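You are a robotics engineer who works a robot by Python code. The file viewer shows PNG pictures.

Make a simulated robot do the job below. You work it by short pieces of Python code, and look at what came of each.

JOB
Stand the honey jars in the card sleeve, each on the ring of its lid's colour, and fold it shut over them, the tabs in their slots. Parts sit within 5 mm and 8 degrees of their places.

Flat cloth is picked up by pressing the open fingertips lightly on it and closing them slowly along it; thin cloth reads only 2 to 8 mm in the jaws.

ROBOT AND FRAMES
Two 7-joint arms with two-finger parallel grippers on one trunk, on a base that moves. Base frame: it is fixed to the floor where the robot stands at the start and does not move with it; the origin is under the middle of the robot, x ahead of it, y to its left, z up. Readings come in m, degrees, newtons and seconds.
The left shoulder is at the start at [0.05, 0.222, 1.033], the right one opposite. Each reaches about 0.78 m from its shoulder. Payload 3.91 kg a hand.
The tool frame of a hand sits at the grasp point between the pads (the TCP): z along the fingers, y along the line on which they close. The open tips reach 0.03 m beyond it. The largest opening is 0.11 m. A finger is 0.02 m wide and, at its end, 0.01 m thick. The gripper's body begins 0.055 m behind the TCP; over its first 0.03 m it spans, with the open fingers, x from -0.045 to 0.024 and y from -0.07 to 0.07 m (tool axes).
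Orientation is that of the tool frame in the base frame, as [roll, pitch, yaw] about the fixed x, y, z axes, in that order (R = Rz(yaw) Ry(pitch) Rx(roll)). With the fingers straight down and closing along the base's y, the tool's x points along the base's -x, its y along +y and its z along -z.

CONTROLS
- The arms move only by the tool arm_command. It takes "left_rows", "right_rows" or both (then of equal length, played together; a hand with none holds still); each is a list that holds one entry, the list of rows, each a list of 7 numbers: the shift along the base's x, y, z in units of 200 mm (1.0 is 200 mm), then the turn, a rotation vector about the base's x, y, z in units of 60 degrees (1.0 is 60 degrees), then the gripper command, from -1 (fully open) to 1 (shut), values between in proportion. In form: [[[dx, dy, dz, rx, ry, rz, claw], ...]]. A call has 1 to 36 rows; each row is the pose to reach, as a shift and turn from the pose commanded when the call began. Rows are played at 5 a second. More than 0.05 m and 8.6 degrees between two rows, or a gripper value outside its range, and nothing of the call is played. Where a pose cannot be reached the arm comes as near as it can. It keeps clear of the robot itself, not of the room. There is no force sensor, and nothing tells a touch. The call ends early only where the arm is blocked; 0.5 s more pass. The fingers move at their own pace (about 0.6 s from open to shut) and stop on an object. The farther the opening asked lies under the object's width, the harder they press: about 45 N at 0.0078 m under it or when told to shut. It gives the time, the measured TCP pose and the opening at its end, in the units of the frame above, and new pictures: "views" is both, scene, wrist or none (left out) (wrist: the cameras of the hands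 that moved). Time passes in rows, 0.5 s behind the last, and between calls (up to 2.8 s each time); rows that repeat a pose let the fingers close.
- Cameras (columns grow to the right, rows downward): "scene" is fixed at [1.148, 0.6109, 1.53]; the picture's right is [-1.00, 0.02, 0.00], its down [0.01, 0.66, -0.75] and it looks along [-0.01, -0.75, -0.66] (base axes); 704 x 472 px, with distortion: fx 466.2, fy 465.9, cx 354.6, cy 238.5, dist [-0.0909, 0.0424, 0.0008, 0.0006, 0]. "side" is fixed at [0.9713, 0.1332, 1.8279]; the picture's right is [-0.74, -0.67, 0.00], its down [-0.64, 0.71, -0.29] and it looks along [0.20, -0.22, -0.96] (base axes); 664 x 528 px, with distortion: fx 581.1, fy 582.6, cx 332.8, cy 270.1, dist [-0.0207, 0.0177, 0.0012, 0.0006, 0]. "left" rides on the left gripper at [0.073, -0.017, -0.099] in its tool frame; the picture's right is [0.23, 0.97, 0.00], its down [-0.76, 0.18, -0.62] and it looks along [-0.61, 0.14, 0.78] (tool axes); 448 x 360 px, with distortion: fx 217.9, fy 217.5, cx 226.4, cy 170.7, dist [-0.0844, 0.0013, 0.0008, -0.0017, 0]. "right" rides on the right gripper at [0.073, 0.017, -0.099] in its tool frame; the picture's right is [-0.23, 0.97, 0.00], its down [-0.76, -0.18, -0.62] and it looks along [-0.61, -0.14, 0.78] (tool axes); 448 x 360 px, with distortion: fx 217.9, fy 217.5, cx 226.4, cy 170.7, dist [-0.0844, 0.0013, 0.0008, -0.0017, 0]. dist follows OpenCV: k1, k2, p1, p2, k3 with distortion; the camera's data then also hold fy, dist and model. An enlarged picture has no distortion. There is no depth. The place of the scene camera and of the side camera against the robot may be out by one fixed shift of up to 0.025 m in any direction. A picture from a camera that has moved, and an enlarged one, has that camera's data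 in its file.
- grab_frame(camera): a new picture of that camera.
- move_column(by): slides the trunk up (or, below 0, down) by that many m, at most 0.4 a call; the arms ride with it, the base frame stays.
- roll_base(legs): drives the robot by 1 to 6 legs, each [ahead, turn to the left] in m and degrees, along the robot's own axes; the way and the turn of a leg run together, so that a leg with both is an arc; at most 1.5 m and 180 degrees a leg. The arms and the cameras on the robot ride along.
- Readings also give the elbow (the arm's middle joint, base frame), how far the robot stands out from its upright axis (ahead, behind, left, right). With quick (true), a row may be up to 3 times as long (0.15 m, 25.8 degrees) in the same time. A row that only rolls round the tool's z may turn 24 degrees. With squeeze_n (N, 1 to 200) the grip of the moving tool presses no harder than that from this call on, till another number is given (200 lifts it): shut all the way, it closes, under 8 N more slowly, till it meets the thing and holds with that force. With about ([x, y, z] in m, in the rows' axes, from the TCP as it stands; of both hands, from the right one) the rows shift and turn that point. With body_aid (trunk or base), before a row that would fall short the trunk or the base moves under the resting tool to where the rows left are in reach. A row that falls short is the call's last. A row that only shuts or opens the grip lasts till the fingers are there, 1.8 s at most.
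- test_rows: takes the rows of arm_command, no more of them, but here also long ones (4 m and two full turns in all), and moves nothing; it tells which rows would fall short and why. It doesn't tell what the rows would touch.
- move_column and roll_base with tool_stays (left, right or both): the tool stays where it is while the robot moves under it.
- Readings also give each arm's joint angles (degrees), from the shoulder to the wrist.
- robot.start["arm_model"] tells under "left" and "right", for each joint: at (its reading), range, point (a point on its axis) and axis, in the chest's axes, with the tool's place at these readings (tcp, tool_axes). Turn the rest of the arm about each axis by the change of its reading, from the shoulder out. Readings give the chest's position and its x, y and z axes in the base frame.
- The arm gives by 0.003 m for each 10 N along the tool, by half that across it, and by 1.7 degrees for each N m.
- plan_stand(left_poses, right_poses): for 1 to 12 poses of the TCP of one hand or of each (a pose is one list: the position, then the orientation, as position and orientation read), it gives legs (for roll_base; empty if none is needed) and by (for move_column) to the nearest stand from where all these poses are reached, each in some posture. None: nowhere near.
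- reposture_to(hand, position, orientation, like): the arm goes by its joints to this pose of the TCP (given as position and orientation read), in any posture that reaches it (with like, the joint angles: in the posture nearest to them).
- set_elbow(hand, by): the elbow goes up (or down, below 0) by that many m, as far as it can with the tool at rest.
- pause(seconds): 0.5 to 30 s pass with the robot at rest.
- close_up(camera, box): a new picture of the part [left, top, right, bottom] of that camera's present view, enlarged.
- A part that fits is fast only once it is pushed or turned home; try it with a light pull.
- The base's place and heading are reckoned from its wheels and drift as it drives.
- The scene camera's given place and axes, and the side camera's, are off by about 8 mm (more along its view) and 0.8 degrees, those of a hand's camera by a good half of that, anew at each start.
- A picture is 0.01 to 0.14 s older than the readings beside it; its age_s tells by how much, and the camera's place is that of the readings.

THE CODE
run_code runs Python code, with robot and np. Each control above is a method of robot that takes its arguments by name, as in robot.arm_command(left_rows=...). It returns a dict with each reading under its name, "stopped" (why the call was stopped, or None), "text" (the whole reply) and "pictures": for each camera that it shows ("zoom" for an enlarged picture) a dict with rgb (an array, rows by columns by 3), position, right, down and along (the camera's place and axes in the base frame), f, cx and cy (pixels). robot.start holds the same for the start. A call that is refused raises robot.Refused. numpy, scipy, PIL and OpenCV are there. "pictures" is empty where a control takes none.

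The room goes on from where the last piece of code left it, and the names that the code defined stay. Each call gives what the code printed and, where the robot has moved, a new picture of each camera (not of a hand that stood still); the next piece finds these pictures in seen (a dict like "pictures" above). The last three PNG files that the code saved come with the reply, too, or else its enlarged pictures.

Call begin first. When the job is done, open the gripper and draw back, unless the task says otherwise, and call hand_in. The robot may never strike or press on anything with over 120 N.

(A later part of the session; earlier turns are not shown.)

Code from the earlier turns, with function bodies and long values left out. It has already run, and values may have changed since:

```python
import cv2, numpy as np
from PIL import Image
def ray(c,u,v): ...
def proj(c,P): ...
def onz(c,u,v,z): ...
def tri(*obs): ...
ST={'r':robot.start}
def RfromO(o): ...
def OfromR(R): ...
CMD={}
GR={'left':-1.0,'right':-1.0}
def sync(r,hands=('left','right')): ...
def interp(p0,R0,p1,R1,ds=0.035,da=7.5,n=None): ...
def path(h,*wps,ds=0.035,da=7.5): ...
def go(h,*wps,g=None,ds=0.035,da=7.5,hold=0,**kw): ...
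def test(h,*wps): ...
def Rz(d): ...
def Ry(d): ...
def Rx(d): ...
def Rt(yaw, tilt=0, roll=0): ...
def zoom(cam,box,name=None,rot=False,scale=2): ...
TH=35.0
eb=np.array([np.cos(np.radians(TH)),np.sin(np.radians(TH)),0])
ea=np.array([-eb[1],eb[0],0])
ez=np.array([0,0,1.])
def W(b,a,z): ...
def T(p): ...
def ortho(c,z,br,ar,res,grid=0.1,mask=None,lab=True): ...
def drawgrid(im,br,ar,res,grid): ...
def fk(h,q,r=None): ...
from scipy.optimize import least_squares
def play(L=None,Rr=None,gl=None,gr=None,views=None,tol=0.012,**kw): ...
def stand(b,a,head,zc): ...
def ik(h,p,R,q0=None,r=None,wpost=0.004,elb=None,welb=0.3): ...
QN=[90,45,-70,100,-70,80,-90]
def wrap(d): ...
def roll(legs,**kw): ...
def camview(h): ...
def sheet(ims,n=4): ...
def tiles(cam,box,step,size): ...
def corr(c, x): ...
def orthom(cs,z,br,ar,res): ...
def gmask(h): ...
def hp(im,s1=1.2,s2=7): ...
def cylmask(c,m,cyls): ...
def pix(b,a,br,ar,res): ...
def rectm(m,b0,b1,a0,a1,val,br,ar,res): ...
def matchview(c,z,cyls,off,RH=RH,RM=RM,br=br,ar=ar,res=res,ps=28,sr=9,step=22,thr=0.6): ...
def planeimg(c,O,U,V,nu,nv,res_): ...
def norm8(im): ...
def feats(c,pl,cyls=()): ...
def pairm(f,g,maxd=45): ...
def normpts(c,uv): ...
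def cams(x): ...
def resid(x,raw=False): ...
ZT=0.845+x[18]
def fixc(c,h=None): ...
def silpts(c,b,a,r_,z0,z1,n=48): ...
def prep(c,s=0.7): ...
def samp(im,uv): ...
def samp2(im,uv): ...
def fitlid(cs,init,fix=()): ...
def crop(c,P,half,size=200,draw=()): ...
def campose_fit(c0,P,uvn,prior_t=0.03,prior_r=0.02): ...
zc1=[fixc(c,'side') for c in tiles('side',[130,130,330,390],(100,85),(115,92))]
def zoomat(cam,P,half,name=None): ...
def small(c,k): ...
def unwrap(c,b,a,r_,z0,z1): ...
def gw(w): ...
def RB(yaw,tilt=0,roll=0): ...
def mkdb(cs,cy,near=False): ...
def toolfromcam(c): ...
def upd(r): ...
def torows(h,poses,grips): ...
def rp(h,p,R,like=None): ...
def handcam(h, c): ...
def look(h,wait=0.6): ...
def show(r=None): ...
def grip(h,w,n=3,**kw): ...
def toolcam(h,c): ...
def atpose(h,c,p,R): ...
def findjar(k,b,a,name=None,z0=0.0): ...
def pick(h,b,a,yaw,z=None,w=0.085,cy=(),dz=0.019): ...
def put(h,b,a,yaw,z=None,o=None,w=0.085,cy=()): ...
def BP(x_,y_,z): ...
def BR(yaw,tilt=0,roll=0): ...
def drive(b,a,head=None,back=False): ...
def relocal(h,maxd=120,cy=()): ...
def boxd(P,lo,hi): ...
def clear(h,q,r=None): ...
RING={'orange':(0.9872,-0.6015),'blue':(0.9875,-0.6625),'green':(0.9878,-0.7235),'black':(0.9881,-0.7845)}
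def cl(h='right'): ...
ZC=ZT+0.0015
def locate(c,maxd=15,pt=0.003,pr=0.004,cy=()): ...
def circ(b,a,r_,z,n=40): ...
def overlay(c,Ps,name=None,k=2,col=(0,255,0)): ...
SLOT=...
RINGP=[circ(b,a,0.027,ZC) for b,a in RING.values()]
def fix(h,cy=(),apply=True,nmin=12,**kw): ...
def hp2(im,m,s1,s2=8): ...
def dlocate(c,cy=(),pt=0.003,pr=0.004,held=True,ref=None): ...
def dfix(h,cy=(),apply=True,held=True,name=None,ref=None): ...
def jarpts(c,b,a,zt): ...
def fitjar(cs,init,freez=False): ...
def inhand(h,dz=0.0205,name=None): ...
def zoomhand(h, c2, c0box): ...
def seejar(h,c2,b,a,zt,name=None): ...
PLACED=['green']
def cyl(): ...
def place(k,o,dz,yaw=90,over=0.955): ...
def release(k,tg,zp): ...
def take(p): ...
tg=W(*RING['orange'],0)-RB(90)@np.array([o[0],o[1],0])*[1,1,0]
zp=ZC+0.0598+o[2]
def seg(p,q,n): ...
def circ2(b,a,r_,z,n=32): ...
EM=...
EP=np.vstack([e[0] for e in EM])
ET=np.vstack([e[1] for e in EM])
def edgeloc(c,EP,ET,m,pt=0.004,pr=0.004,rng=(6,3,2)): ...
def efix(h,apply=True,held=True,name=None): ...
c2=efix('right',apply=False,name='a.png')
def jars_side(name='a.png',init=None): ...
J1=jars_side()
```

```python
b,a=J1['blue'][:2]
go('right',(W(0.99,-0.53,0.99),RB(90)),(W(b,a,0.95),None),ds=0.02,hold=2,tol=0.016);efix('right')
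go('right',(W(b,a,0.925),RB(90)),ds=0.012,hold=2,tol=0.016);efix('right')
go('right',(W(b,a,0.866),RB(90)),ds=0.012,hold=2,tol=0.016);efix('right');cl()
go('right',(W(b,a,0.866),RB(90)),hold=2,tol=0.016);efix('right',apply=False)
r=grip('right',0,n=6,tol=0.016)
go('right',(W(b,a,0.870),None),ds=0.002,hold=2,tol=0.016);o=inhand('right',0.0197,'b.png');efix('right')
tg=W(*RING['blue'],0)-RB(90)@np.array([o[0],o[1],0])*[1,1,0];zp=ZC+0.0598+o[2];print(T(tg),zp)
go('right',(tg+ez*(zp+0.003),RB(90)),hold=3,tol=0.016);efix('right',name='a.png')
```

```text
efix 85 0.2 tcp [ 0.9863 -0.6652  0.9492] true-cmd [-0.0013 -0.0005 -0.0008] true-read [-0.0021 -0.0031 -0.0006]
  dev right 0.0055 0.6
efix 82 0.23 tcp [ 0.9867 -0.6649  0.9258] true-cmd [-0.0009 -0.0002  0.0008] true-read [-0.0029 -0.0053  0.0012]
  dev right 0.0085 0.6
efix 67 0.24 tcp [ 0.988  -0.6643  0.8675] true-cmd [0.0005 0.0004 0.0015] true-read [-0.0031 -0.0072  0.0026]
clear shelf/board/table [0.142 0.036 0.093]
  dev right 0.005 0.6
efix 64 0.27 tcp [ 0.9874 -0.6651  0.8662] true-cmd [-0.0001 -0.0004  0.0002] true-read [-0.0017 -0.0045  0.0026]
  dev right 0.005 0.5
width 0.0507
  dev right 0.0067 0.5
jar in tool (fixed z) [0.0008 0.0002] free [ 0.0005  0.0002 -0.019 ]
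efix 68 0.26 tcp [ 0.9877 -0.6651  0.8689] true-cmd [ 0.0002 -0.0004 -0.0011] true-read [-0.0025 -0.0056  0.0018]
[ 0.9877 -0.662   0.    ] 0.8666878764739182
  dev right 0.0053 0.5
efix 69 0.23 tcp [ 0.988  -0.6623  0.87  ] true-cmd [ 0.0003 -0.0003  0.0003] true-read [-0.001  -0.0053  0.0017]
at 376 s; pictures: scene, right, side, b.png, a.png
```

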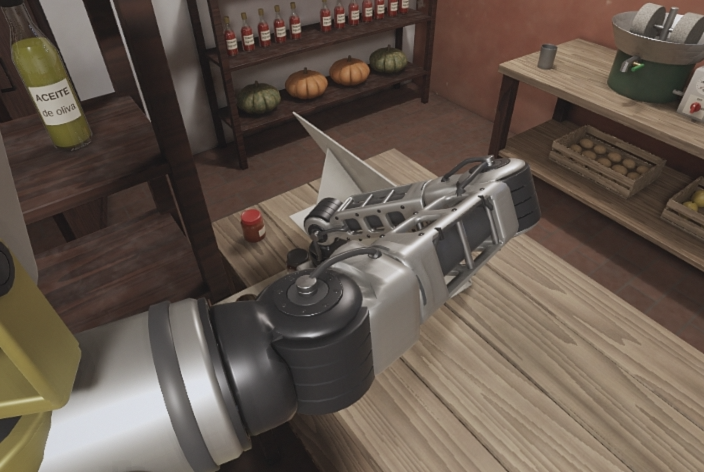

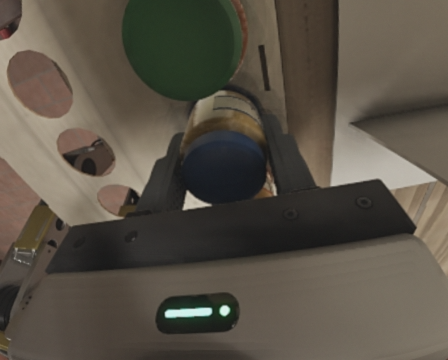

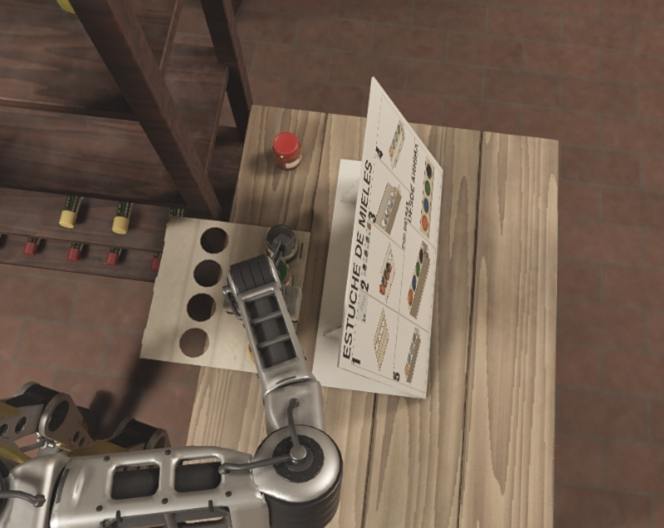

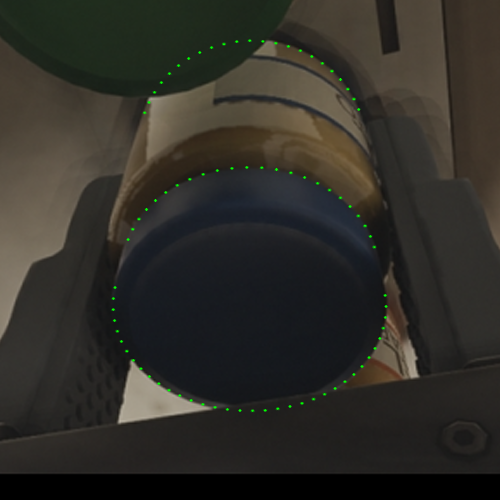

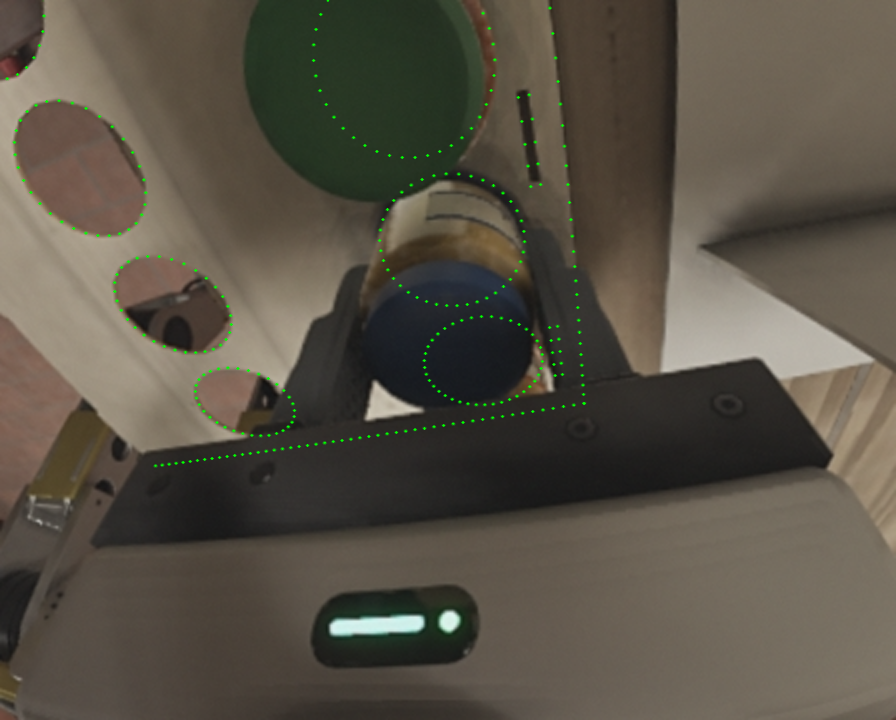

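```python
go('right',(tg+ez*(zp-0.0008),RB(90)),ds=0.002,hold=2,tol=0.016)
grip('right',0.075,n=3,tol=0.016)
go('right',(tg+ez*0.96,None),ds=0.02,hold=1,tol=0.016)
go('right',(W(0.99,-0.53,0.99),None),(W(0.92,-0.42,1.0),None),ds=0.02,tol=0.016);cl()
J1=jars_side()
A=orthom(zc1,ZC,(0.93,1.21),(-0.64,-0.555),0.0002)
g=A.astype('f4').mean(2)
prof=g[int((0.5645-0.555+0.002)/0.0002):int((0.5645-0.555+0.009)/0.0002)].mean(0)
im=np.clip((A.astype('f4')-110)*2.2,0,255).astype('u1');pl_=np.full((200,A.shape[1],3),255,'u1')
for i in range(len(prof)-1): cv2.line(pl_,(i,int(199-(prof[i]-140)*2.5)),(i+1,int(199-(prof[i+1]-140)*2.5)),(0,0,0))
for b_ in np.arange(0.93,1.21,0.01):
    x_=int(round((b_-0.93)/0.0002));cv2.line(pl_,(x_,185),(x_,199),(255,0,0));cv2.putText(pl_,'%.2f'%b_,(x_-14,180),0,0.38,(255,0,0))
Image.fromarray(np.vstack([im,pl_])).save('b.png')
d=np.gradient(cv2.GaussianBlur(prof[None],(0,0),1)[0])
for lo,hi in((0.94,0.948),(1.015,1.027),(1.07,1.082),(1.138,1.15),(1.19,1.2)):
    i0,i1=int((lo-0.93)/0.0002),int((hi-0.93)/0.0002);print(lo,0.93+0.0002*(i0+prof[i0:i1].argmin()),0.93+0.0002*(i0+abs(d[i0:i1]).argmax()))
```

```text
dev right 0.0062 0.5
  dev right 0.0083 0.8
width 0.0752
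  dev right 0.0079 0.9
  dev right 0.0062 0.9
clear shelf/board/table [0.375 0.056 0.225]
orange off mm [-0.4  0.3]
blue off mm [0.7 1. ]
green off mm [ 0.1 -1.1]
black off mm [-1.  -0.4]
0.94 0.9416000000000001 0.9420000000000001
1.015 1.0218 1.0222
1.07 1.0754000000000001 1.0750000000000002
1.138 1.1438000000000001 1.1442
1.19 1.1962000000000002 1.1958000000000002
at 383 s; pictures: scene, right, side, a.png, b.png
```

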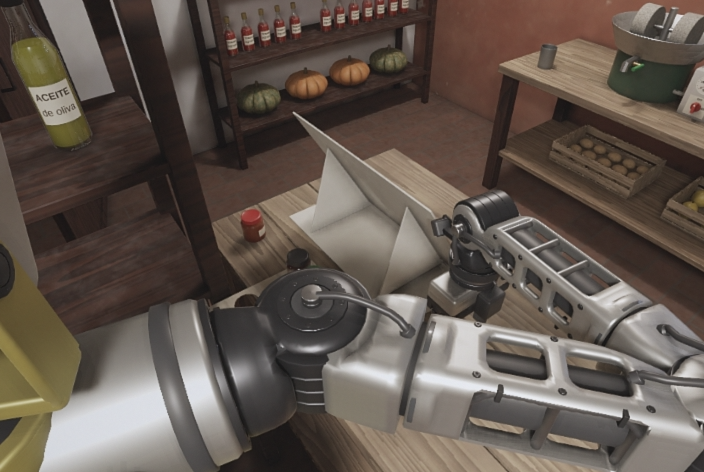

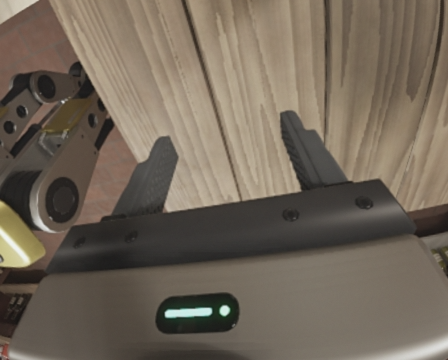

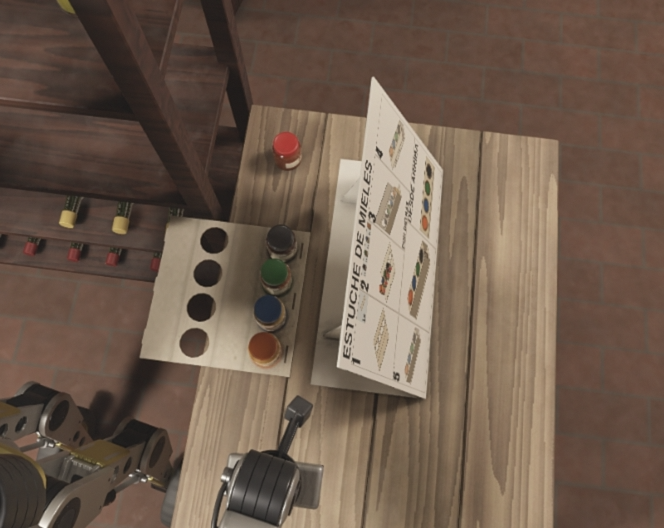

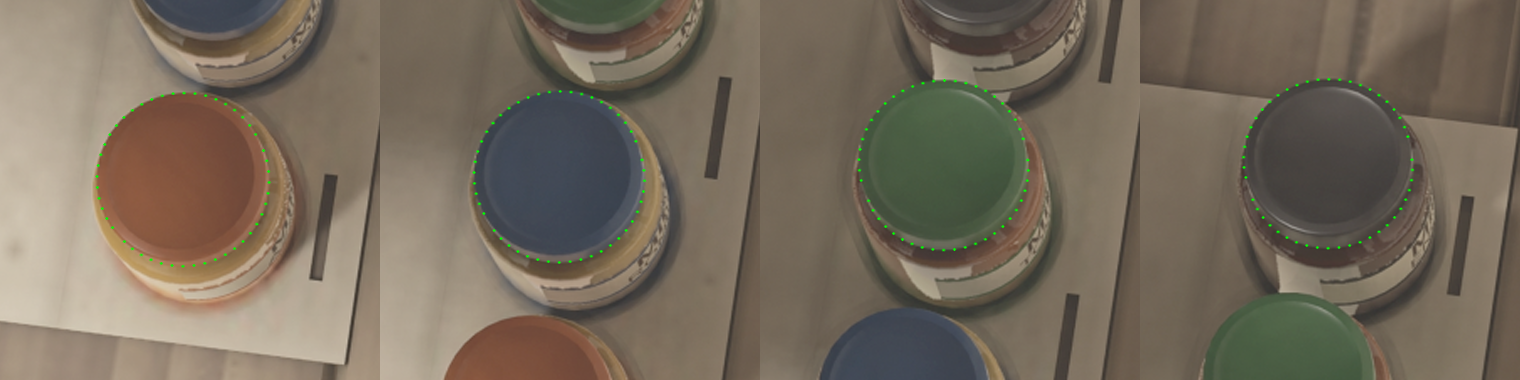

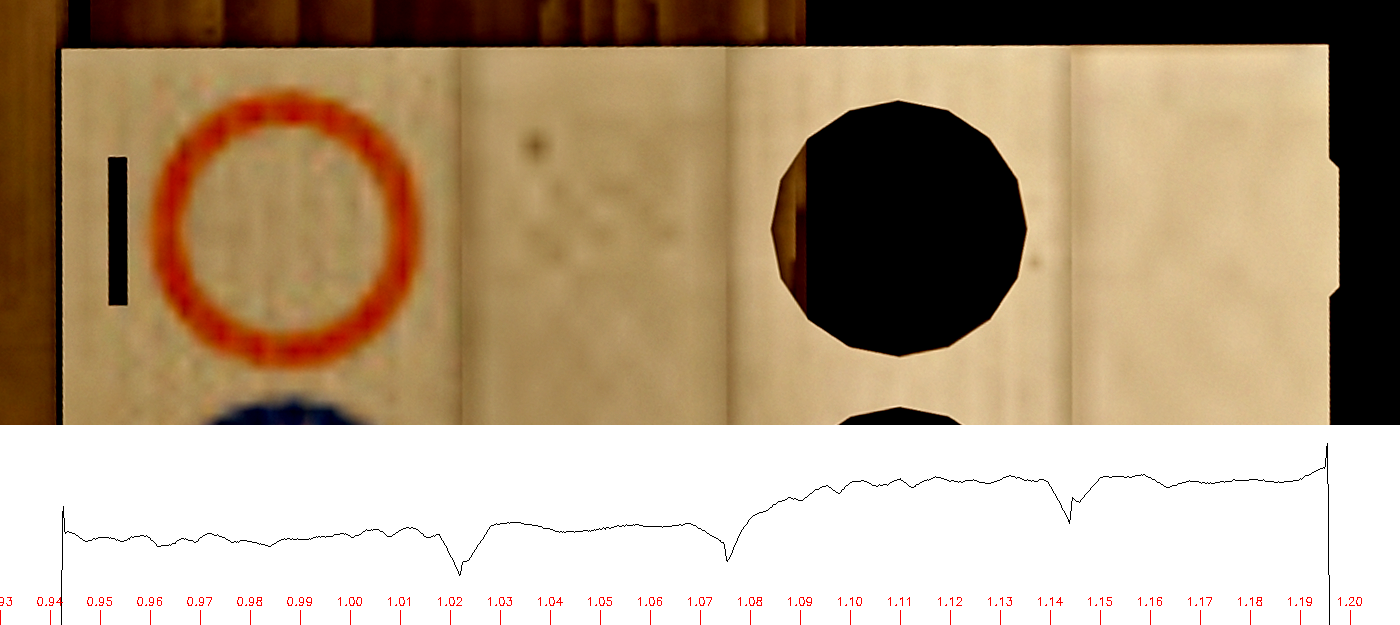

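```python
L1,L2,L3,LT=0.0534,0.0686,0.0518,0.0022
SL={'b':1.0220,'a':-0.5643,'yaw':0.2,'z':ZT+0.001}   # crease 1 at the +a end
def frame(S=None):
    S=S or SL;R=Rz(S['yaw']);return W(S['b'],S['a'],S['z']),R@eb,R@ea
def dvec(th,S=None): O,B,A=frame(S);return np.cos(np.radians(th))*B+np.sin(np.radians(th))*ez
def chain(t,S=None):
    O,B,A=frame(S);c=np.cumsum(t);H2=O+L1*dvec(c[0],S);H3=H2+L2*dvec(c[1],S);return O,H2,H3,dvec(c[2],S)
def gpose(t,g,S=None):
    gam,s_,dep=g;O,B,A=frame(S);_,_,H3,d=chain(t,S);cg,sg=np.cos(np.radians(gam)),np.sin(np.radians(gam))
    z=-cg*A-sg*d;x_=-cg*d+sg*A;F=H3+s_*d-dep*A
    return F-0.027*z,np.stack([x_,np.cross(z,x_),z],1)
G1=(20,0.028,0.022);G2=(-20,0.030,0.015)
P1=[(0,0,0),(20,0,0),(45,0,0),(70,0,0),(95,0,0),(90,30,0),(90,50,0),(90,50,45),(90,50,95)]
P2=[(90,45,45),(90,50,80),(90,70,85),(90,90,90)]
for st in [(1.40,0.05,-90,1.1),(1.40,0.0,-110,1.1),(1.38,0.0,-130,1.1),(1.40,0.05,-90,1.0)]:
    rs=stand(st[0],st[1],st[2]+TH,st[3]);print(st)
    for q7 in(120,):
        q=[40,40,-40,90,-60,40,q7]
        for g,PP in((G1,P1),(G2,P2)):
            for t in PP:
                q,e,ea_,pts=ik('right',*gpose(t,g),q,rs);print(' ',t,q.round(),round(e,4),round(ea_,1),T(pts[3]).round(2),clear('right',q,rs))
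```

```text
(1.4, 0.05, -90, 1.1)
  (0, 0, 0) [ 28.  21. -46.  80. -58. -56.   3.] 0.0 0.0 [ 1.08 -0.14  0.86] [ 0.308  0.321 -0.033]
  (20, 0, 0) [ 28.  23. -38.  93. -39. -58.   1.] 0.0 0.0 [ 1.07 -0.14  0.86] [ 0.308  0.312 -0.028]
  (45, 0, 0) [ 31.  29. -29. 102. -14. -60.   5.] 0.0 0.0 [ 1.04 -0.15  0.88] [ 0.308  0.241 -0.008]
  (70, 0, 0) [ 46.  54. -44. 103.  13. -53.  36.] 0.0 0.0 [ 0.95 -0.14  0.98] [0.308 0.168 0.086]
  (95, 0, 0) [ 42.  63. -36.  95.  39. -36.  38.] 0.0 0.0 [ 0.92 -0.11  1.  ] [0.31  0.082 0.101]
  (90, 30, 0) [ 28.  50.  -6.  85.  66. -39.  16.] 0.0 0.0 [ 0.95 -0.11  0.94] [0.327 0.063 0.05 ]
  (90, 50, 0) [ 28.  37.  12.  74.  76. -49.   5.] 0.0 0.0 [ 1.   -0.13  0.9 ] [0.351 0.066 0.012]
  (90, 50, 45) [ 32.  25.  30.  60.  88. -58.  15.] 0.0 0.0 [ 1.04 -0.16  0.88] [ 0.371  0.056 -0.005]
  (90, 50, 95) [ 33.  12.  43.  56.  97. -57.  40.] 0.0 0.0 [ 1.1  -0.17  0.87] [ 0.337  0.096 -0.04 ]
  (90, 45, 45) [ 20.  13.  17.  90.   3. -23.  93.] 0.0 0.0 [ 1.11 -0.12  0.84] [ 0.34   0.116 -0.048]
  (90, 50, 80) [ 24.   9.  25.  91.  15. -41. 112.] 0.0 0.0 [ 1.12 -0.14  0.84] [ 0.331  0.11  -0.029]
  (90, 70, 85) [ 28.   7.  32.  86.  25. -49. 120.] 0.0 0.0 [ 1.13 -0.15  0.85] [ 0.331  0.106 -0.02 ]
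  (90, 90, 90) [ 31.   5.  40.  81.  33. -57. 128.] 0.0 0.0 [ 1.14 -0.17  0.86] [ 0.333  0.115 -0.009]
(1.4, 0.0, -110, 1.1)
  (0, 0, 0) [ 40.   8. -69.  71. -55. -57.   8.] 0.0 0.0 [ 1.09 -0.15  0.88] [ 0.308  0.321 -0.014]
  (20, 0, 0) [ 43.  12. -65.  85. -36. -59.   9.] 0.0 0.0 [ 1.06 -0.15  0.89] [0.308 0.312 0.002]
  (45, 0, 0) [ 50.  21. -60.  94. -11. -60.  18.] 0.0 0.0 [ 1.01 -0.15  0.93] [0.308 0.241 0.037]
  (70, 0, 0) [ 57.  31. -56.  96.  13. -52.  29.] 0.0 0.0 [ 0.97 -0.14  0.97] [0.308 0.168 0.076]
  (95, 0, 0) [ 56.  38. -48.  88.  41. -39.  27.] 0.0 0.0 [ 0.94 -0.11  0.97] [0.31  0.082 0.085]
  (90, 30, 0) [ 50.  35. -33.  78.  68. -37.  14.] 0.0 0.0 [ 0.95 -0.1   0.95] [0.327 0.063 0.061]
  (90, 50, 0) [ 45.  26. -15.  66.  80. -45.   3.] 0.0 0.0 [ 0.99 -0.12  0.92] [0.351 0.066 0.032]
  (90, 50, 45) [ 44.  15.   6.  51.  94. -54.  11.] 0.0 0.0 [ 1.03 -0.14  0.91] [0.371 0.056 0.016]
  (90, 50, 95) [ 39.   4.  19.  46. 106. -52.  34.] 0.0 0.0 [ 1.08 -0.15  0.88] [ 0.337  0.096 -0.04 ]
  (90, 45, 45) [ 28.   7.  -6.  82.  -6. -20. 104.] 0.0 0.0 [ 1.09 -0.11  0.85] [ 0.34   0.116 -0.041]
  (90, 50, 80) [ 30.   4.  -1.  83.  12. -37. 121.] 0.0 0.0 [ 1.1  -0.12  0.85] [ 0.331  0.11  -0.035]
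  (90, 70, 85) [ 32.   3.   5.  79.  25. -43. 129.] 0.0 0.0 [ 1.1  -0.13  0.86] [ 0.331  0.106 -0.031]
  (90, 90, 90) [ 33.   2.  11.  73.  38. -48. 137.] 0.0 0.0 [ 1.1  -0.13  0.86] [ 0.333  0.115 -0.027]
(1.38, 0.0, -130, 1.1)
  (0, 0, 0) [ 48. -20. -84.  41. -58. -47.  22.] 0.0002 0.0 [ 1.14 -0.13  0.92] [0.308 0.321 0.028]
  (20, 0, 0) [ 55. -13. -84.  60. -32. -51.  20.] 0.0001 0.0 [ 1.09 -0.13  0.94] [0.308 0.312 0.033]
  (45, 0, 0) [ 67.  -5. -82.  71.  -6. -50.  29.] 0.0 0.0 [ 1.04 -0.13  0.99] [0.308 0.241 0.056]
  (70, 0, 0) [ 73.   4. -77.  72.  18. -40.  35.] 0.0 0.0 [ 0.99 -0.11  1.02] [0.308 0.168 0.086]
  (95, 0, 0) [ 74.   9. -71.  63.  52. -27.  23.] 0.0 0.0 [ 0.97 -0.1   1.02] [0.31  0.082 0.101]
  (90, 30, 0) [ 69.   7. -57.  49.  88. -29.  -4.] 0.0 0.0 [ 0.98 -0.1   1.  ] [0.327 0.063 0.099]
  (90, 50, 0) [ 67.  -1. -36.  30. 100. -40. -20.] 0.0001 0.0 [ 1.01 -0.12  1.  ] [0.351 0.066 0.063]
  (90, 50, 45) [ 68.  -8.   1.   9.  98. -51. -13.] 0.0129 2.8 [ 1.03 -0.14  1.01] [0.377 0.066 0.022]
  (90, 50, 95) [ 61. -12.  23.   8. 100. -52.  13.] 0.017 3.7 [ 1.05 -0.13  0.97] [ 0.349  0.105 -0.025]
  (90, 45, 45) [ 57.   5. -64.  57. 138.  25.   3.] 0.0 0.0 [ 1.01 -0.09  0.95] [0.34  0.116 0.03 ]
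  (90, 50, 80) [  89.    4. -125.   57.  163.   27.   83.] 0.0017 1.6 [ 0.98 -0.12  1.08] [0.333 0.109 0.011]
  (90, 70, 85) [  86.    5. -122.   52.  159.   14.  107.] 0.0001 0.1 [ 0.98 -0.12  1.07] [0.332 0.106 0.005]
  (90, 90, 90) [ 73.   7. -96.  43. 123.  -3. 140.] 0.0001 0.1 [ 0.98 -0.1   1.01] [0.333 0.115 0.007]
(1.4, 0.05, -90, 1.0)
  (0, 0, 0) [ 30.  21. -37.  95. -45. -59. -18.] 0.0 0.0 [ 1.08 -0.15  0.76] [ 0.308  0.321 -0.065]
  (20, 0, 0) [ 34.  21. -31. 102. -28. -66. -17.] 0.0 0.0 [ 1.08 -0.17  0.78] [ 0.308  0.312 -0.065]
  (45, 0, 0) [ 47.  35. -34. 107.  -1. -73.   3.] 0.0 0.0 [ 1.02 -0.19  0.84] [ 0.308  0.241 -0.049]
  (70, 0, 0) [ 70.  59. -58. 104.  29. -59.  35.] 0.0 0.0 [ 0.93 -0.16  0.95] [0.308 0.168 0.064]
  (95, 0, 0) [ 64.  66. -47.  95.  52. -45.  35.] 0.0 0.0 [ 0.91 -0.13  0.95] [0.31  0.082 0.065]
  (90, 30, 0) [ 45.  61. -20.  87.  71. -43.  27.] 0.0 0.0 [ 0.92 -0.12  0.91] [0.327 0.063 0.019]
  (90, 50, 0) [ 37.  48.   2.  78.  77. -51.  21.] 0.0 0.0 [ 0.95 -0.14  0.86] [ 0.351  0.066 -0.034]
  (90, 50, 45) [ 35.  32.  23.  71.  85. -56.  35.] 0.0 0.0 [ 1.01 -0.16  0.81] [ 0.371  0.056 -0.065]
  (90, 50, 95) [ 31.  18.  32.  73.  92. -47.  63.] 0.0 0.0 [ 1.08 -0.16  0.77] [ 0.337  0.096 -0.065]
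  (90, 45, 45) [ 28.  17.  16.  98.   3. -40.  94.] 0.0 0.0 [ 1.09 -0.15  0.76] [ 0.34   0.116 -0.065]
  (90, 50, 80) [ 35.  10.  24.  97.  10. -57. 115.] 0.0 0.0 [ 1.12 -0.18  0.77] [ 0.331  0.11  -0.055]
  (90, 70, 85) [ 38.   7.  33.  93.  17. -65. 125.] 0.0 0.0 [ 1.13 -0.19  0.78] [ 0.331  0.106 -0.052]
  (90, 90, 90) [ 42.   3.  43.  89.  22. -71. 134.] 0.0 0.0 [ 1.15 -0.21  0.79] [ 0.333  0.115 -0.048]
at 383 s; pictures: none, as the robot has not moved
```

```python
def gpose(t,g,S=None):
    gam,s_,dep,side=g;O,B,A=frame(S);_,_,H3,d=chain(t,S);cg,sg=np.cos(np.radians(gam)),np.sin(np.radians(gam))
    z=-cg*A-sg*d;x_=side*(cg*d-sg*A);F=H3+s_*d-dep*A
    return F-0.027*z,np.stack([x_,np.cross(z,x_),z],1)
G1=(15,0.028,0.024,1);G2=(-20,0.030,0.015,-1)
P1=[(0,0,0),(20,0,0),(45,0,0),(70,0,0),(98,0,0),(90,30,0),(90,60,0),(90,50,40)]
P2=[(90,40,20),(90,45,45),(90,50,80),(90,70,85),(90,90,90)]
for st in [(1.40,-0.05,-100,1.2),(1.40,-0.12,-110,1.2),(1.40,0.02,-100,1.2)]:
    rs=stand(st[0],st[1],st[2]+TH,st[3]);print(st);sh=fk('right',QN,rs)[2][1]
    for g,PP,q in((G1,P1,[30,50,-50,90,-120,50,-20]),(G2,P2,[30,50,-50,90,-140,50,-20])):
        for t in PP:
            q,e,ea_,pts=ik('right',*gpose(t,g),q,rs,elb=sh+W(-0.25,-0.05,-0.12),welb=0.5);print(' ',t,q.round(),round(e,4),round(ea_,1),T(pts[3]).round(2),clear('right',q,rs))
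```

```text
(1.4, -0.05, -100, 1.2)
  (0, 0, 0) [  39.   23.  -89.   73.  -56.  -70. -148.] 0.0005 0.1 [ 1.04 -0.22  0.98] [0.318 0.303 0.033]
  (20, 0, 0) [  42.   32.  -86.   90.  -45.  -68. -142.] 0.0004 0.1 [ 1.   -0.21  1.  ] [0.317 0.293 0.064]
  (45, 0, 0) [  45.   43.  -78.  104.  -31.  -61. -129.] 0.0002 0.1 [ 0.96 -0.19  1.04] [0.317 0.233 0.078]
  (70, 0, 0) [  42.   54.  -65.  109.  -18.  -45. -115.] 0.0001 0.0 [ 0.92 -0.15  1.06] [0.317 0.167 0.102]
  (98, 0, 0) [ 33.  62. -50. 101.  -4. -20. -99.] 0.0 0.0 [ 0.9  -0.11  1.08] [0.32  0.095 0.115]
  (90, 30, 0) [ 30.  63. -48.  92. -11.  -4. -71.] 0.0 0.0 [ 0.9  -0.1   1.08] [0.331 0.07  0.081]
  (90, 60, 0) [ 34.  60. -55.  74.  26.  20. -79.] 0.0 0.0 [ 0.91 -0.12  1.07] [0.354 0.062 0.028]
  (90, 50, 40) [ 37.  57. -64.  67.  38.  33. -60.] 0.0001 0.0 [ 0.92 -0.13  1.07] [0.365 0.077 0.026]
  (90, 40, 20) [  41.   54.  -78.   86.  -64.  -57. -163.] 0.0001 0.0 [ 0.92 -0.15  1.06] [0.331 0.142 0.025]
  (90, 45, 45) [  41.   56.  -75.   89.  -51.  -52. -145.] 0.0001 0.0 [ 0.92 -0.14  1.06] [0.34  0.116 0.03 ]
  (90, 50, 80) [  38.   59.  -69.   92.  -35.  -39. -121.] 0.0 0.0 [ 0.91 -0.13  1.07] [0.331 0.11  0.013]
  (90, 70, 85) [ 37.  59. -67.  87. -35. -26. -97.] 0.0 0.0 [ 0.91 -0.12  1.07] [0.331 0.106 0.005]
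  (90, 90, 90) [ 37.  58. -68.  80. -55. -14. -53.] 0.0 0.0 [ 0.91 -0.13  1.07] [0.333 0.115 0.007]
(1.4, -0.12, -110, 1.2)
  (0, 0, 0) [  40.   21.  -99.   80.  -57.  -73. -149.] 0.0004 0.1 [ 1.03 -0.23  0.98] [0.318 0.303 0.03 ]
  (20, 0, 0) [  44.   28.  -96.   96.  -46.  -72. -142.] 0.0003 0.1 [ 0.99 -0.23  1.  ] [0.317 0.293 0.063]
  (45, 0, 0) [  49.   40.  -88.  110.  -33.  -64. -128.] 0.0002 0.0 [ 0.95 -0.2   1.04] [0.317 0.233 0.078]
  (70, 0, 0) [  48.   52.  -77.  115.  -20.  -47. -113.] 0.0 0.0 [ 0.91 -0.16  1.07] [0.317 0.167 0.102]
  (98, 0, 0) [ 41.  61. -62. 107.  -8. -21. -96.] 0.0001 0.0 [ 0.9  -0.11  1.08] [0.32  0.095 0.115]
  (90, 30, 0) [ 38.  62. -59.  98. -23.  -5. -60.] 0.0001 0.0 [ 0.9  -0.1   1.08] [0.331 0.07  0.081]
  (90, 60, 0) [ 42.  59. -68.  80.  32.  20. -85.] 0.0001 0.0 [ 0.9  -0.12  1.08] [0.354 0.062 0.028]
  (90, 50, 40) [ 45.  56. -76.  73.  43.  34. -65.] 0.0 0.0 [ 0.91 -0.13  1.07] [0.365 0.077 0.025]
  (90, 40, 20) [  49.   52.  -91.   92.  -65.  -60. -163.] 0.0001 0.0 [ 0.91 -0.16  1.07] [0.331 0.142 0.025]
  (90, 45, 45) [  48.   53.  -88.   95.  -52.  -55. -145.] 0.0 0.0 [ 0.91 -0.15  1.07] [0.34  0.116 0.03 ]
  (90, 50, 80) [  47.   57.  -82.   98.  -38.  -41. -119.] 0.0 0.0 [ 0.91 -0.14  1.08] [0.331 0.11  0.013]
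  (90, 70, 85) [ 46.  57. -81.  93. -38. -28. -94.] 0.0 0.0 [ 0.9  -0.13  1.08] [0.331 0.106 0.005]
  (90, 90, 90) [ 45.  56. -82.  86. -58. -17. -50.] 0.0 0.0 [ 0.91 -0.13  1.07] [0.333 0.115 0.007]
(1.4, 0.02, -100, 1.2)
  (0, 0, 0) [  43.   13.  -86.   54.  -57.  -60. -143.] 0.0007 0.2 [ 1.09 -0.18  0.99] [0.318 0.303 0.048]
  (20, 0, 0) [  47.   23.  -83.   73.  -43.  -59. -140.] 0.0005 0.1 [ 1.04 -0.18  1.01] [0.318 0.293 0.064]
  (45, 0, 0) [  50.   34.  -76.   88.  -28.  -52. -130.] 0.0003 0.1 [ 0.99 -0.16  1.04] [0.317 0.233 0.078]
  (70, 0, 0) [  50.   45.  -68.   92.  -13.  -39. -118.] 0.0002 0.0 [ 0.95 -0.13  1.06] [0.317 0.167 0.102]
  (98, 0, 0) [  47.   52.  -60.   84.    4.  -16. -108.] 0.0001 0.0 [ 0.93 -0.1   1.07] [0.32  0.095 0.115]
  (90, 30, 0) [ 49.  53. -63.  75. -10.  -1. -70.] 0.0001 0.0 [ 0.92 -0.1   1.08] [0.332 0.07  0.081]
  (90, 60, 0) [ 47.  48. -62.  54.  11.  23. -65.] 0.0003 0.0 [ 0.94 -0.12  1.06] [0.355 0.063 0.028]
  (90, 50, 40) [ 48.  43. -67.  45.  25.  36. -47.] 0.0004 0.1 [ 0.95 -0.13  1.05] [0.365 0.077 0.026]
  (90, 40, 20) [  47.   43.  -76.   68.  -67.  -49. -160.] 0.0002 0.1 [ 0.96 -0.13  1.05] [0.331 0.142 0.025]
  (90, 45, 45) [  47.   45.  -75.   72.  -51.  -44. -145.] 0.0002 0.0 [ 0.95 -0.12  1.05] [0.34  0.116 0.03 ]
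  (90, 50, 80) [  47.   47.  -71.   75.  -33.  -32. -124.] 0.0002 0.0 [ 0.94 -0.11  1.06] [0.332 0.11  0.013]
  (90, 70, 85) [  46.   47.  -69.   70.  -31.  -19. -102.] 0.0002 0.0 [ 0.94 -0.11  1.06] [0.332 0.106 0.005]
  (90, 90, 90) [ 45.  46. -69.  62. -65.  -7. -45.] 0.0003 0.0 [ 0.95 -0.12  1.05] [0.333 0.115 0.007]
at 383 s; pictures: none, as the robot has not moved
```

```python
go('right',(W(0.95,-0.45,1.05),RB(150)),ds=0.025,tol=0.016)
roll([[-0.25,0],[0,-14]])
go('right',(W(1.02,-0.36,1.05),RB(215)),ds=0.025,hold=1);relocal('right',maxd=40)
```

```text
dev right 0.0058 0.7
base (b,a) [ 1.4629 -0.1038] heading -80.47966045714719 None
n 342 res 0.3292291402561228 rot [-0.103   0.2746 -0.0913] shift [-0.0013 -0.012  -0.0003]
t 393.1 base(b,a) [ 1.462  -0.1164] head -115.6 chest z 1.225 out [0.472, 0.293, 0.549, 0.54]
left [ 1.7794 -0.4883  1.1013] [-180.     0.1  124.1] w 0.1095 q [115.0, 117.9, -90.5, 130.9, -84.5, 113.9, -106.2] elb [ 1.934 -0.276  1.17 ]
right [ 1.0177 -0.3728  1.0507] [180.   -0.1  34.9] w 0.0752 q [90.0, 62.4, -87.0, 107.2, -89.0, 92.9, -105.6] elb [ 0.939 -0.096  1.226]
at 393 s; pictures: scene, right, left, side
```

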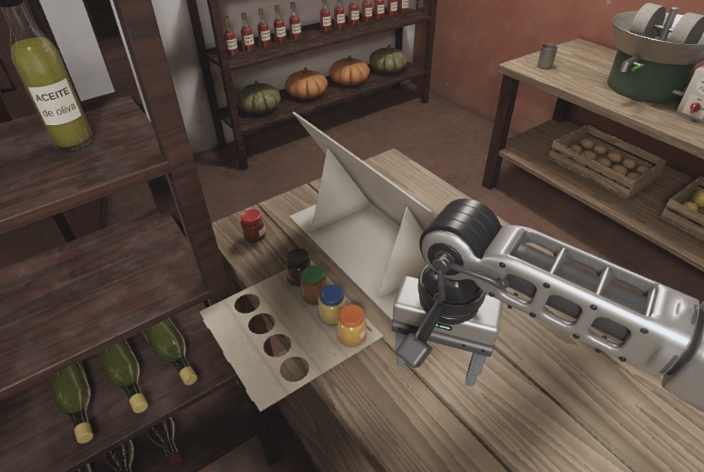

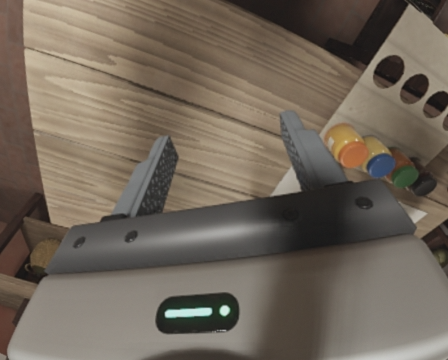

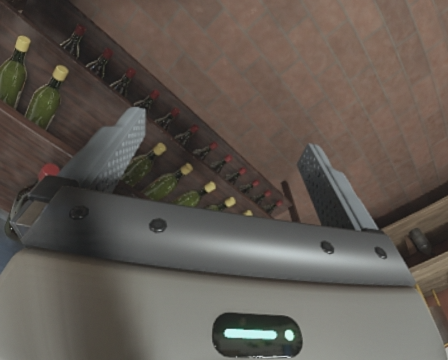

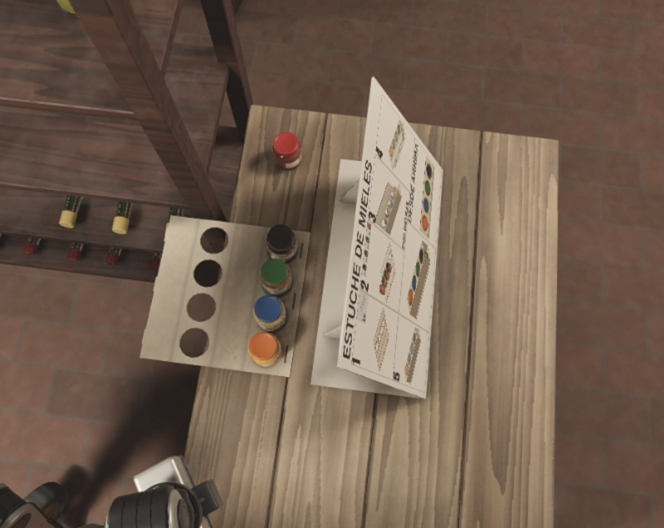

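```python
def ikpath(g,PP,q,eo,S=None,r=None,shift=0):
    sh=fk('right',QN,r)[2][1]
    for t in PP:
        p,R=gpose(t,g,S);q,e,ea_,pts=ik('right',p+shift*ea,R,q,r,elb=sh+W(*eo),welb=0.5);print(' ',t,q.round(),round(e,4),round(ea_,1),T(pts[3]).round(2),clear('right',q,r))
P1=[(0,0,0),(20,0,0),(45,0,0),(70,0,0),(98,0,0),(90,15,0),(90,30,0),(90,45,0),(90,60,0),(90,50,40)]
for eo in [(-0.25,-0.05,-0.12),(-0.2,-0.1,0.1),(0,-0.1,-0.3)]:
    print(eo);ikpath(G1,P1,[40,21,-99,80,-57,-73,-149],eo)
print('other branch');ikpath(G1,P1,[40,21,-99,80,123,73,31],(-0.2,-0.1,0.1))
```

```text
(-0.25, -0.05, -0.12)
  (0, 0, 0) [  42.   19. -101.   68.  -61.  -64. -138.] 0.0004 0.1 [ 1.09 -0.2   1.01] [0.318 0.303 0.053]
  (20, 0, 0) [  47.   27.  -98.   86.  -49.  -61. -133.] 0.0003 0.1 [ 1.04 -0.19  1.04] [0.317 0.293 0.064]
  (45, 0, 0) [  52.   39.  -91.   99.  -36.  -50. -121.] 0.0001 0.0 [ 1.   -0.16  1.07] [0.317 0.233 0.078]
  (70, 0, 0) [  52.   48.  -80.  101.  -24.  -32. -107.] 0.0 0.0 [ 0.98 -0.13  1.1 ] [0.317 0.167 0.102]
  (98, 0, 0) [ 50.  54. -71.  89. -14.  -7. -89.] 0.0 0.0 [ 0.97 -0.1   1.11] [0.32  0.095 0.115]
  (90, 15, 0) [ 50.  54. -70.  87. -23.  -3. -74.] 0.0 0.0 [ 0.97 -0.1   1.11] [0.322 0.094 0.105]
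  (90, 30, 0) [ 47.  52. -66.  78.  -8.  10. -76.] 0.0 0.0 [ 0.97 -0.1   1.1 ] [0.331 0.07  0.081]
  (90, 45, 0) [ 49.  49. -70.  67.   5.  22. -74.] 0.0 0.0 [ 0.97 -0.12  1.09] [0.345 0.063 0.054]
  (90, 60, 0) [ 51.  45. -75.  53.  14.  35. -66.] 0.0001 0.0 [ 0.98 -0.14  1.09] [0.354 0.062 0.028]
  (90, 50, 40) [ 52.  40. -81.  42.  25.  48. -45.] 0.0002 0.1 [ 1.   -0.16  1.08] [0.365 0.077 0.026]
(-0.2, -0.1, 0.1)
  (0, 0, 0) [  60.    9. -136.   68.  -35.  -80. -124.] 0.0006 0.2 [ 1.1  -0.28  1.07] [0.317 0.301 0.054]
  (20, 0, 0) [  73.   15. -138.   86.  -28.  -78. -110.] 0.0005 0.1 [ 1.06 -0.28  1.12] [0.317 0.274 0.064]
  (45, 0, 0) [  87.   24. -140.   99.  -25.  -68.  -86.] 0.0003 0.1 [ 1.02 -0.27  1.19] [0.317 0.233 0.078]
  (70, 0, 0) [  98.   33. -145.  101.  -31.  -52.  -55.] 0.0002 0.0 [ 0.99 -0.23  1.24] [0.317 0.167 0.102]
  (98, 0, 0) [ 100.   42. -146.   90.  -60.  -36.   -4.] 0.0001 0.0 [ 0.97 -0.19  1.25] [0.32  0.095 0.115]
  (90, 15, 0) [  99.   42. -146.   87.  -66.  -35.    9.] 0.0001 0.0 [ 0.97 -0.19  1.24] [0.322 0.094 0.105]
  (90, 30, 0) [  95.   42. -146.   78.  -83.  -38.   40.] 0.0002 0.0 [ 0.97 -0.19  1.23] [0.331 0.07  0.081]
  (90, 45, 0) [  89.   40. -146.   67.  -94.  -45.   67.] 0.0002 0.1 [ 0.97 -0.2   1.2 ] [0.345 0.063 0.055]
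  (90, 60, 0) [  81.   37. -144.   53.  -99.  -53.   90.] 0.0004 0.1 [ 0.98 -0.21  1.17] [0.354 0.062 0.028]
  (90, 50, 40) [  72.   34. -140.   43. -100.  -62.  121.] 0.0006 0.2 [ 1.   -0.21  1.13] [0.365 0.077 0.026]
(0, -0.1, -0.3)
  (0, 0, 0) [   7.    2.  -30.   68. -128.  -25. -134.] 0.0001 0.0 [ 1.22 -0.11  0.93] [0.317 0.303 0.055]
  (20, 0, 0) [   4.    4.  -27.   86.  -76.  -16. -168.] 0.0003 0.1 [ 1.21 -0.09  0.93] [0.317 0.293 0.064]
  (45, 0, 0) [  14.   22.  -37.   99.  -28.  -29. -171.] 0.0004 0.2 [ 1.11 -0.1   0.95] [0.317 0.234 0.067]
  (70, 0, 0) [  19.   31.  -32.  101.    8.  -28. -171.] 0.0005 0.3 [ 1.07 -0.09  0.98] [0.317 0.167 0.094]
  (98, 0, 0) [  31.   45.  -40.   90.   52.  -15. -171.] 0.0009 0.6 [ 1.   -0.09  1.04] [0.319 0.096 0.115]
  (90, 15, 0) [  34.   47.  -46.   88.   63.  -11. -171.] 0.0012 0.8 [ 0.99 -0.09  1.06] [0.32  0.096 0.105]
  (90, 30, 0) [  44.   52.  -61.   84.   85.   -3. -171.] 0.0072 4.8 [ 0.97 -0.1   1.09] [0.324 0.077 0.086]
  (90, 45, 0) [  32.   44.  -38.   80.   88.  -16. -171.] 0.0152 10.0 [ 1.   -0.1   1.04] [0.329 0.074 0.071]
  (90, 60, 0) [  26.   33.  -18.   74.   89.  -31. -171.] 0.0212 13.0 [ 1.04 -0.11  1.01] [0.333 0.075 0.055]
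  (90, 50, 40) [  27.   15.   13.   60.   89.  -56. -171.] 0.0168 8.4 [ 1.1  -0.16  0.98] [0.357 0.076 0.044]
other branch
  (0, 0, 0) [  59.   10. -133.   68.  142.   78.   54.] 0.0006 0.2 [ 1.1  -0.27  1.06] [0.317 0.303 0.054]
  (20, 0, 0) [  71.   16. -135.   86.  150.   77.   68.] 0.0005 0.1 [ 1.06 -0.28  1.12] [0.317 0.276 0.064]
  (45, 0, 0) [  86.   25. -138.   99.  155.   68.   92.] 0.0003 0.1 [ 1.02 -0.26  1.19] [0.317 0.233 0.078]
  (70, 0, 0) [  97.   34. -144.  101.  148.   51.  123.] 0.0002 0.0 [ 0.99 -0.23  1.24] [0.317 0.167 0.102]
  (98, 0, 0) [  96.   45. -139.   90.  119.   32.  171.] 0.0002 0.1 [ 0.96 -0.17  1.23] [0.32  0.095 0.115]
  (90, 15, 0) [  79.   53. -112.   88.  111.   18.  171.] 0.0008 0.5 [ 0.95 -0.14  1.18] [0.321 0.095 0.106]
  (90, 30, 0) [ 46.  51. -64.  78. 163. -10. 111.] 0.0004 0.3 [ 0.97 -0.1   1.09] [0.331 0.069 0.081]
  (90, 45, 0) [ 43.  47. -57.  67. 163. -22. 121.] 0.0004 0.2 [ 0.98 -0.11  1.07] [0.345 0.063 0.055]
  (90, 60, 0) [ 41.  41. -51.  53. 163. -35. 129.] 0.0003 0.2 [ 1.   -0.13  1.06] [0.354 0.062 0.028]
  (90, 50, 40) [ 40.  34. -42.  42. 163. -47. 151.] 0.0004 0.2 [ 1.02 -0.15  1.04] [0.365 0.076 0.026]
at 393 s; pictures: none, as the robot has not moved
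```

```python
def fpath(g,t0,t1,S=None,step=3.0,shift=0,off=None):
    t0=np.array(t0,float);t1=np.array(t1,float);n=max(1,int(np.ceil(max(abs(np.cumsum(t1-t0)))/step)))
    out=[]
    for i in range(1,n+1):
        p,R=gpose(t0+(t1-t0)*i/n,g,S);out.append((p+shift*ea+(0 if off is None else off),R))
    return out
def testp(h,ps):
    out=[]
    ps=ps[::max(1,int(np.ceil(len(ps)/35)))]+[ps[-1]]
    return robot.test_rows(**{h+'_rows':[torows(h,ps[:36],[GR[h]]*len(ps[:36]))]})['text']
p,R=gpose((70,0,0),G1);p=p+0.09*ea+0.06*ez
q,e,ea_,pts=ik('right',p,R,[52,48,-80,101,-24,-32,-107],elb=fk('right',QN)[2][1]+W(-0.25,-0.05,-0.1),welb=0.5);print(q,T(p))
grip('right',0.04,n=2)
r=rp('right',p,R,q);show()
```

```text
[  51.493    67.1346  -78.8705  125.219   -17.9774  -37.9588 -110.1411] [ 1.0757 -0.472   1.033 ]
width 0.0406
t 397.4 base(b,a) [ 1.462  -0.1164] head -115.6 chest z 1.222 out [0.529, 0.293, 0.549, 0.554]
left [ 1.7795 -0.4884  1.1014] [-180.     0.1  124.1] w 0.1095 q [115.2, 117.7, -90.1, 130.8, -84.1, 114.4, -106.0] elb [ 1.933 -0.273  1.171]
right [ 1.0756 -0.4717  1.0332] [125.3 -65.  -37.8] w 0.0406 q [51.9, 67.5, -79.0, 125.5, -17.4, -37.9, -110.6] elb [ 0.95  -0.049  1.145]
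at 397 s; pictures: scene, right, side
```

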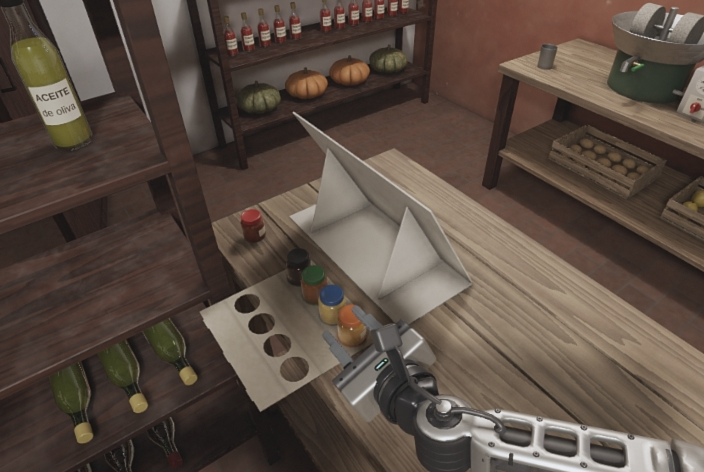

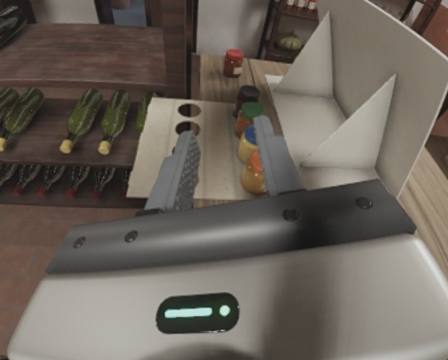

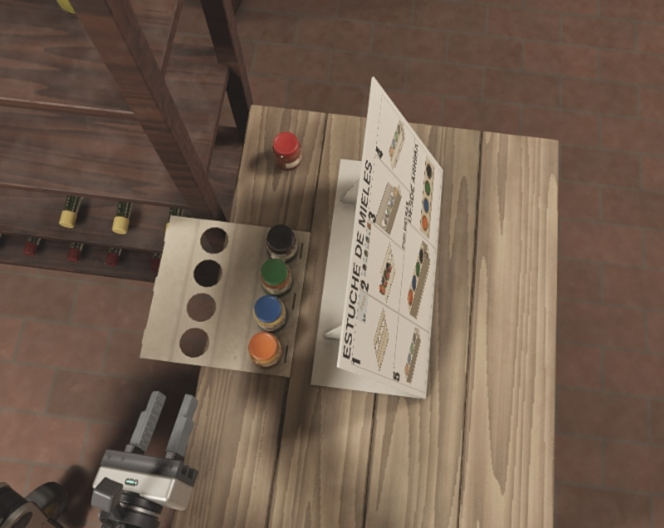

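```python
def run(ps,hold=1,**kw):
    r=play(Rr=ps+[ps[-1]]*hold,tol=kw.pop('tol',0.016),**kw);return r
def qline(tag=''):
    r=ST['r'];print(tag,'q',np.round(r['right_joint angles']),'elb',T(r['right_elbow']).round(2),'clear',clear('right',r['right_joint angles']),'read-cmd',T(r['right_position']-CMD['right'][0]),'t',r['t'])
p,R=gpose((70,0,0),G1);go('right',(p+0.06*ea,R),ds=0.02);qline()
cur=(70,0,0)
for t in [(98,0,0),(90,30,0),(90,50,0),(90,30,0),(90,0,0),(60,0,0),(30,0,0),(10,0,0)]:
    ps=fpath(G1,cur,t,shift=0.06,step=4);tt=testp('right',ps)
    if 'every row' not in tt: print(t,tt);break
    run(ps);cur=t;qline(str(t))
```

```text
q [  45.   58.  -78.  113.  -29.  -35. -104.] elb [ 0.97 -0.07  1.1 ] clear [0.376 0.191 0.103] read-cmd [-0.0011 -0.0009  0.0005] t 398.7
(98, 0, 0) q [ 39.  64. -63. 101. -25.  -8. -80.] elb [ 0.96 -0.04  1.11] clear [0.379 0.132 0.115] read-cmd [-0.0008  0.0001  0.0005] t 400.7
(90, 30, 0) q [ 32.  60. -52.  90. -17.   9. -70.] elb [ 0.97 -0.04  1.09] clear [0.389 0.126 0.08 ] read-cmd [-0.0006  0.0012  0.0011] t 402.2
(90, 50, 0) q [ 31.  56. -49.  76. -10.  25. -62.] elb [ 0.98 -0.06  1.07] clear [0.405 0.121 0.045] read-cmd [ 0.0006  0.0003 -0.    ] t 403.6
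(90, 30, 0) q [ 31.  60. -51.  90. -18.   9. -69.] elb [ 0.97 -0.04  1.09] clear [0.388 0.125 0.08 ] read-cmd [-0.0003 -0.001   0.0007] t 405.2
(90, 0, 0) q [ 44.  64. -70. 106. -27. -16. -84.] elb [ 0.96 -0.05  1.12] clear [0.377 0.143 0.125] read-cmd [ 0.0005  0.0011 -0.0008] t 407.2
(60, 0, 0) q [  46.   54.  -84.  114.  -33.  -44. -112.] elb [ 0.97 -0.09  1.09] clear [0.377 0.223 0.092] read-cmd [ 0.0005 -0.0008  0.0007] t 409.2
(30, 0, 0) q [  42.   40.  -92.  105.  -49.  -60. -132.] elb [ 1.01 -0.13  1.04] clear [0.377 0.291 0.075] read-cmd [-0.0005 -0.0009  0.0002] t 411.2
(10, 0, 0) q [  38.   31.  -97.   90.  -61.  -67. -140.] elb [ 1.04 -0.15  1.01] clear [0.377 0.336 0.058] read-cmd [-0.0004 -0.0004 -0.0011] t 412.5
at 413 s; pictures: scene, right, side
```

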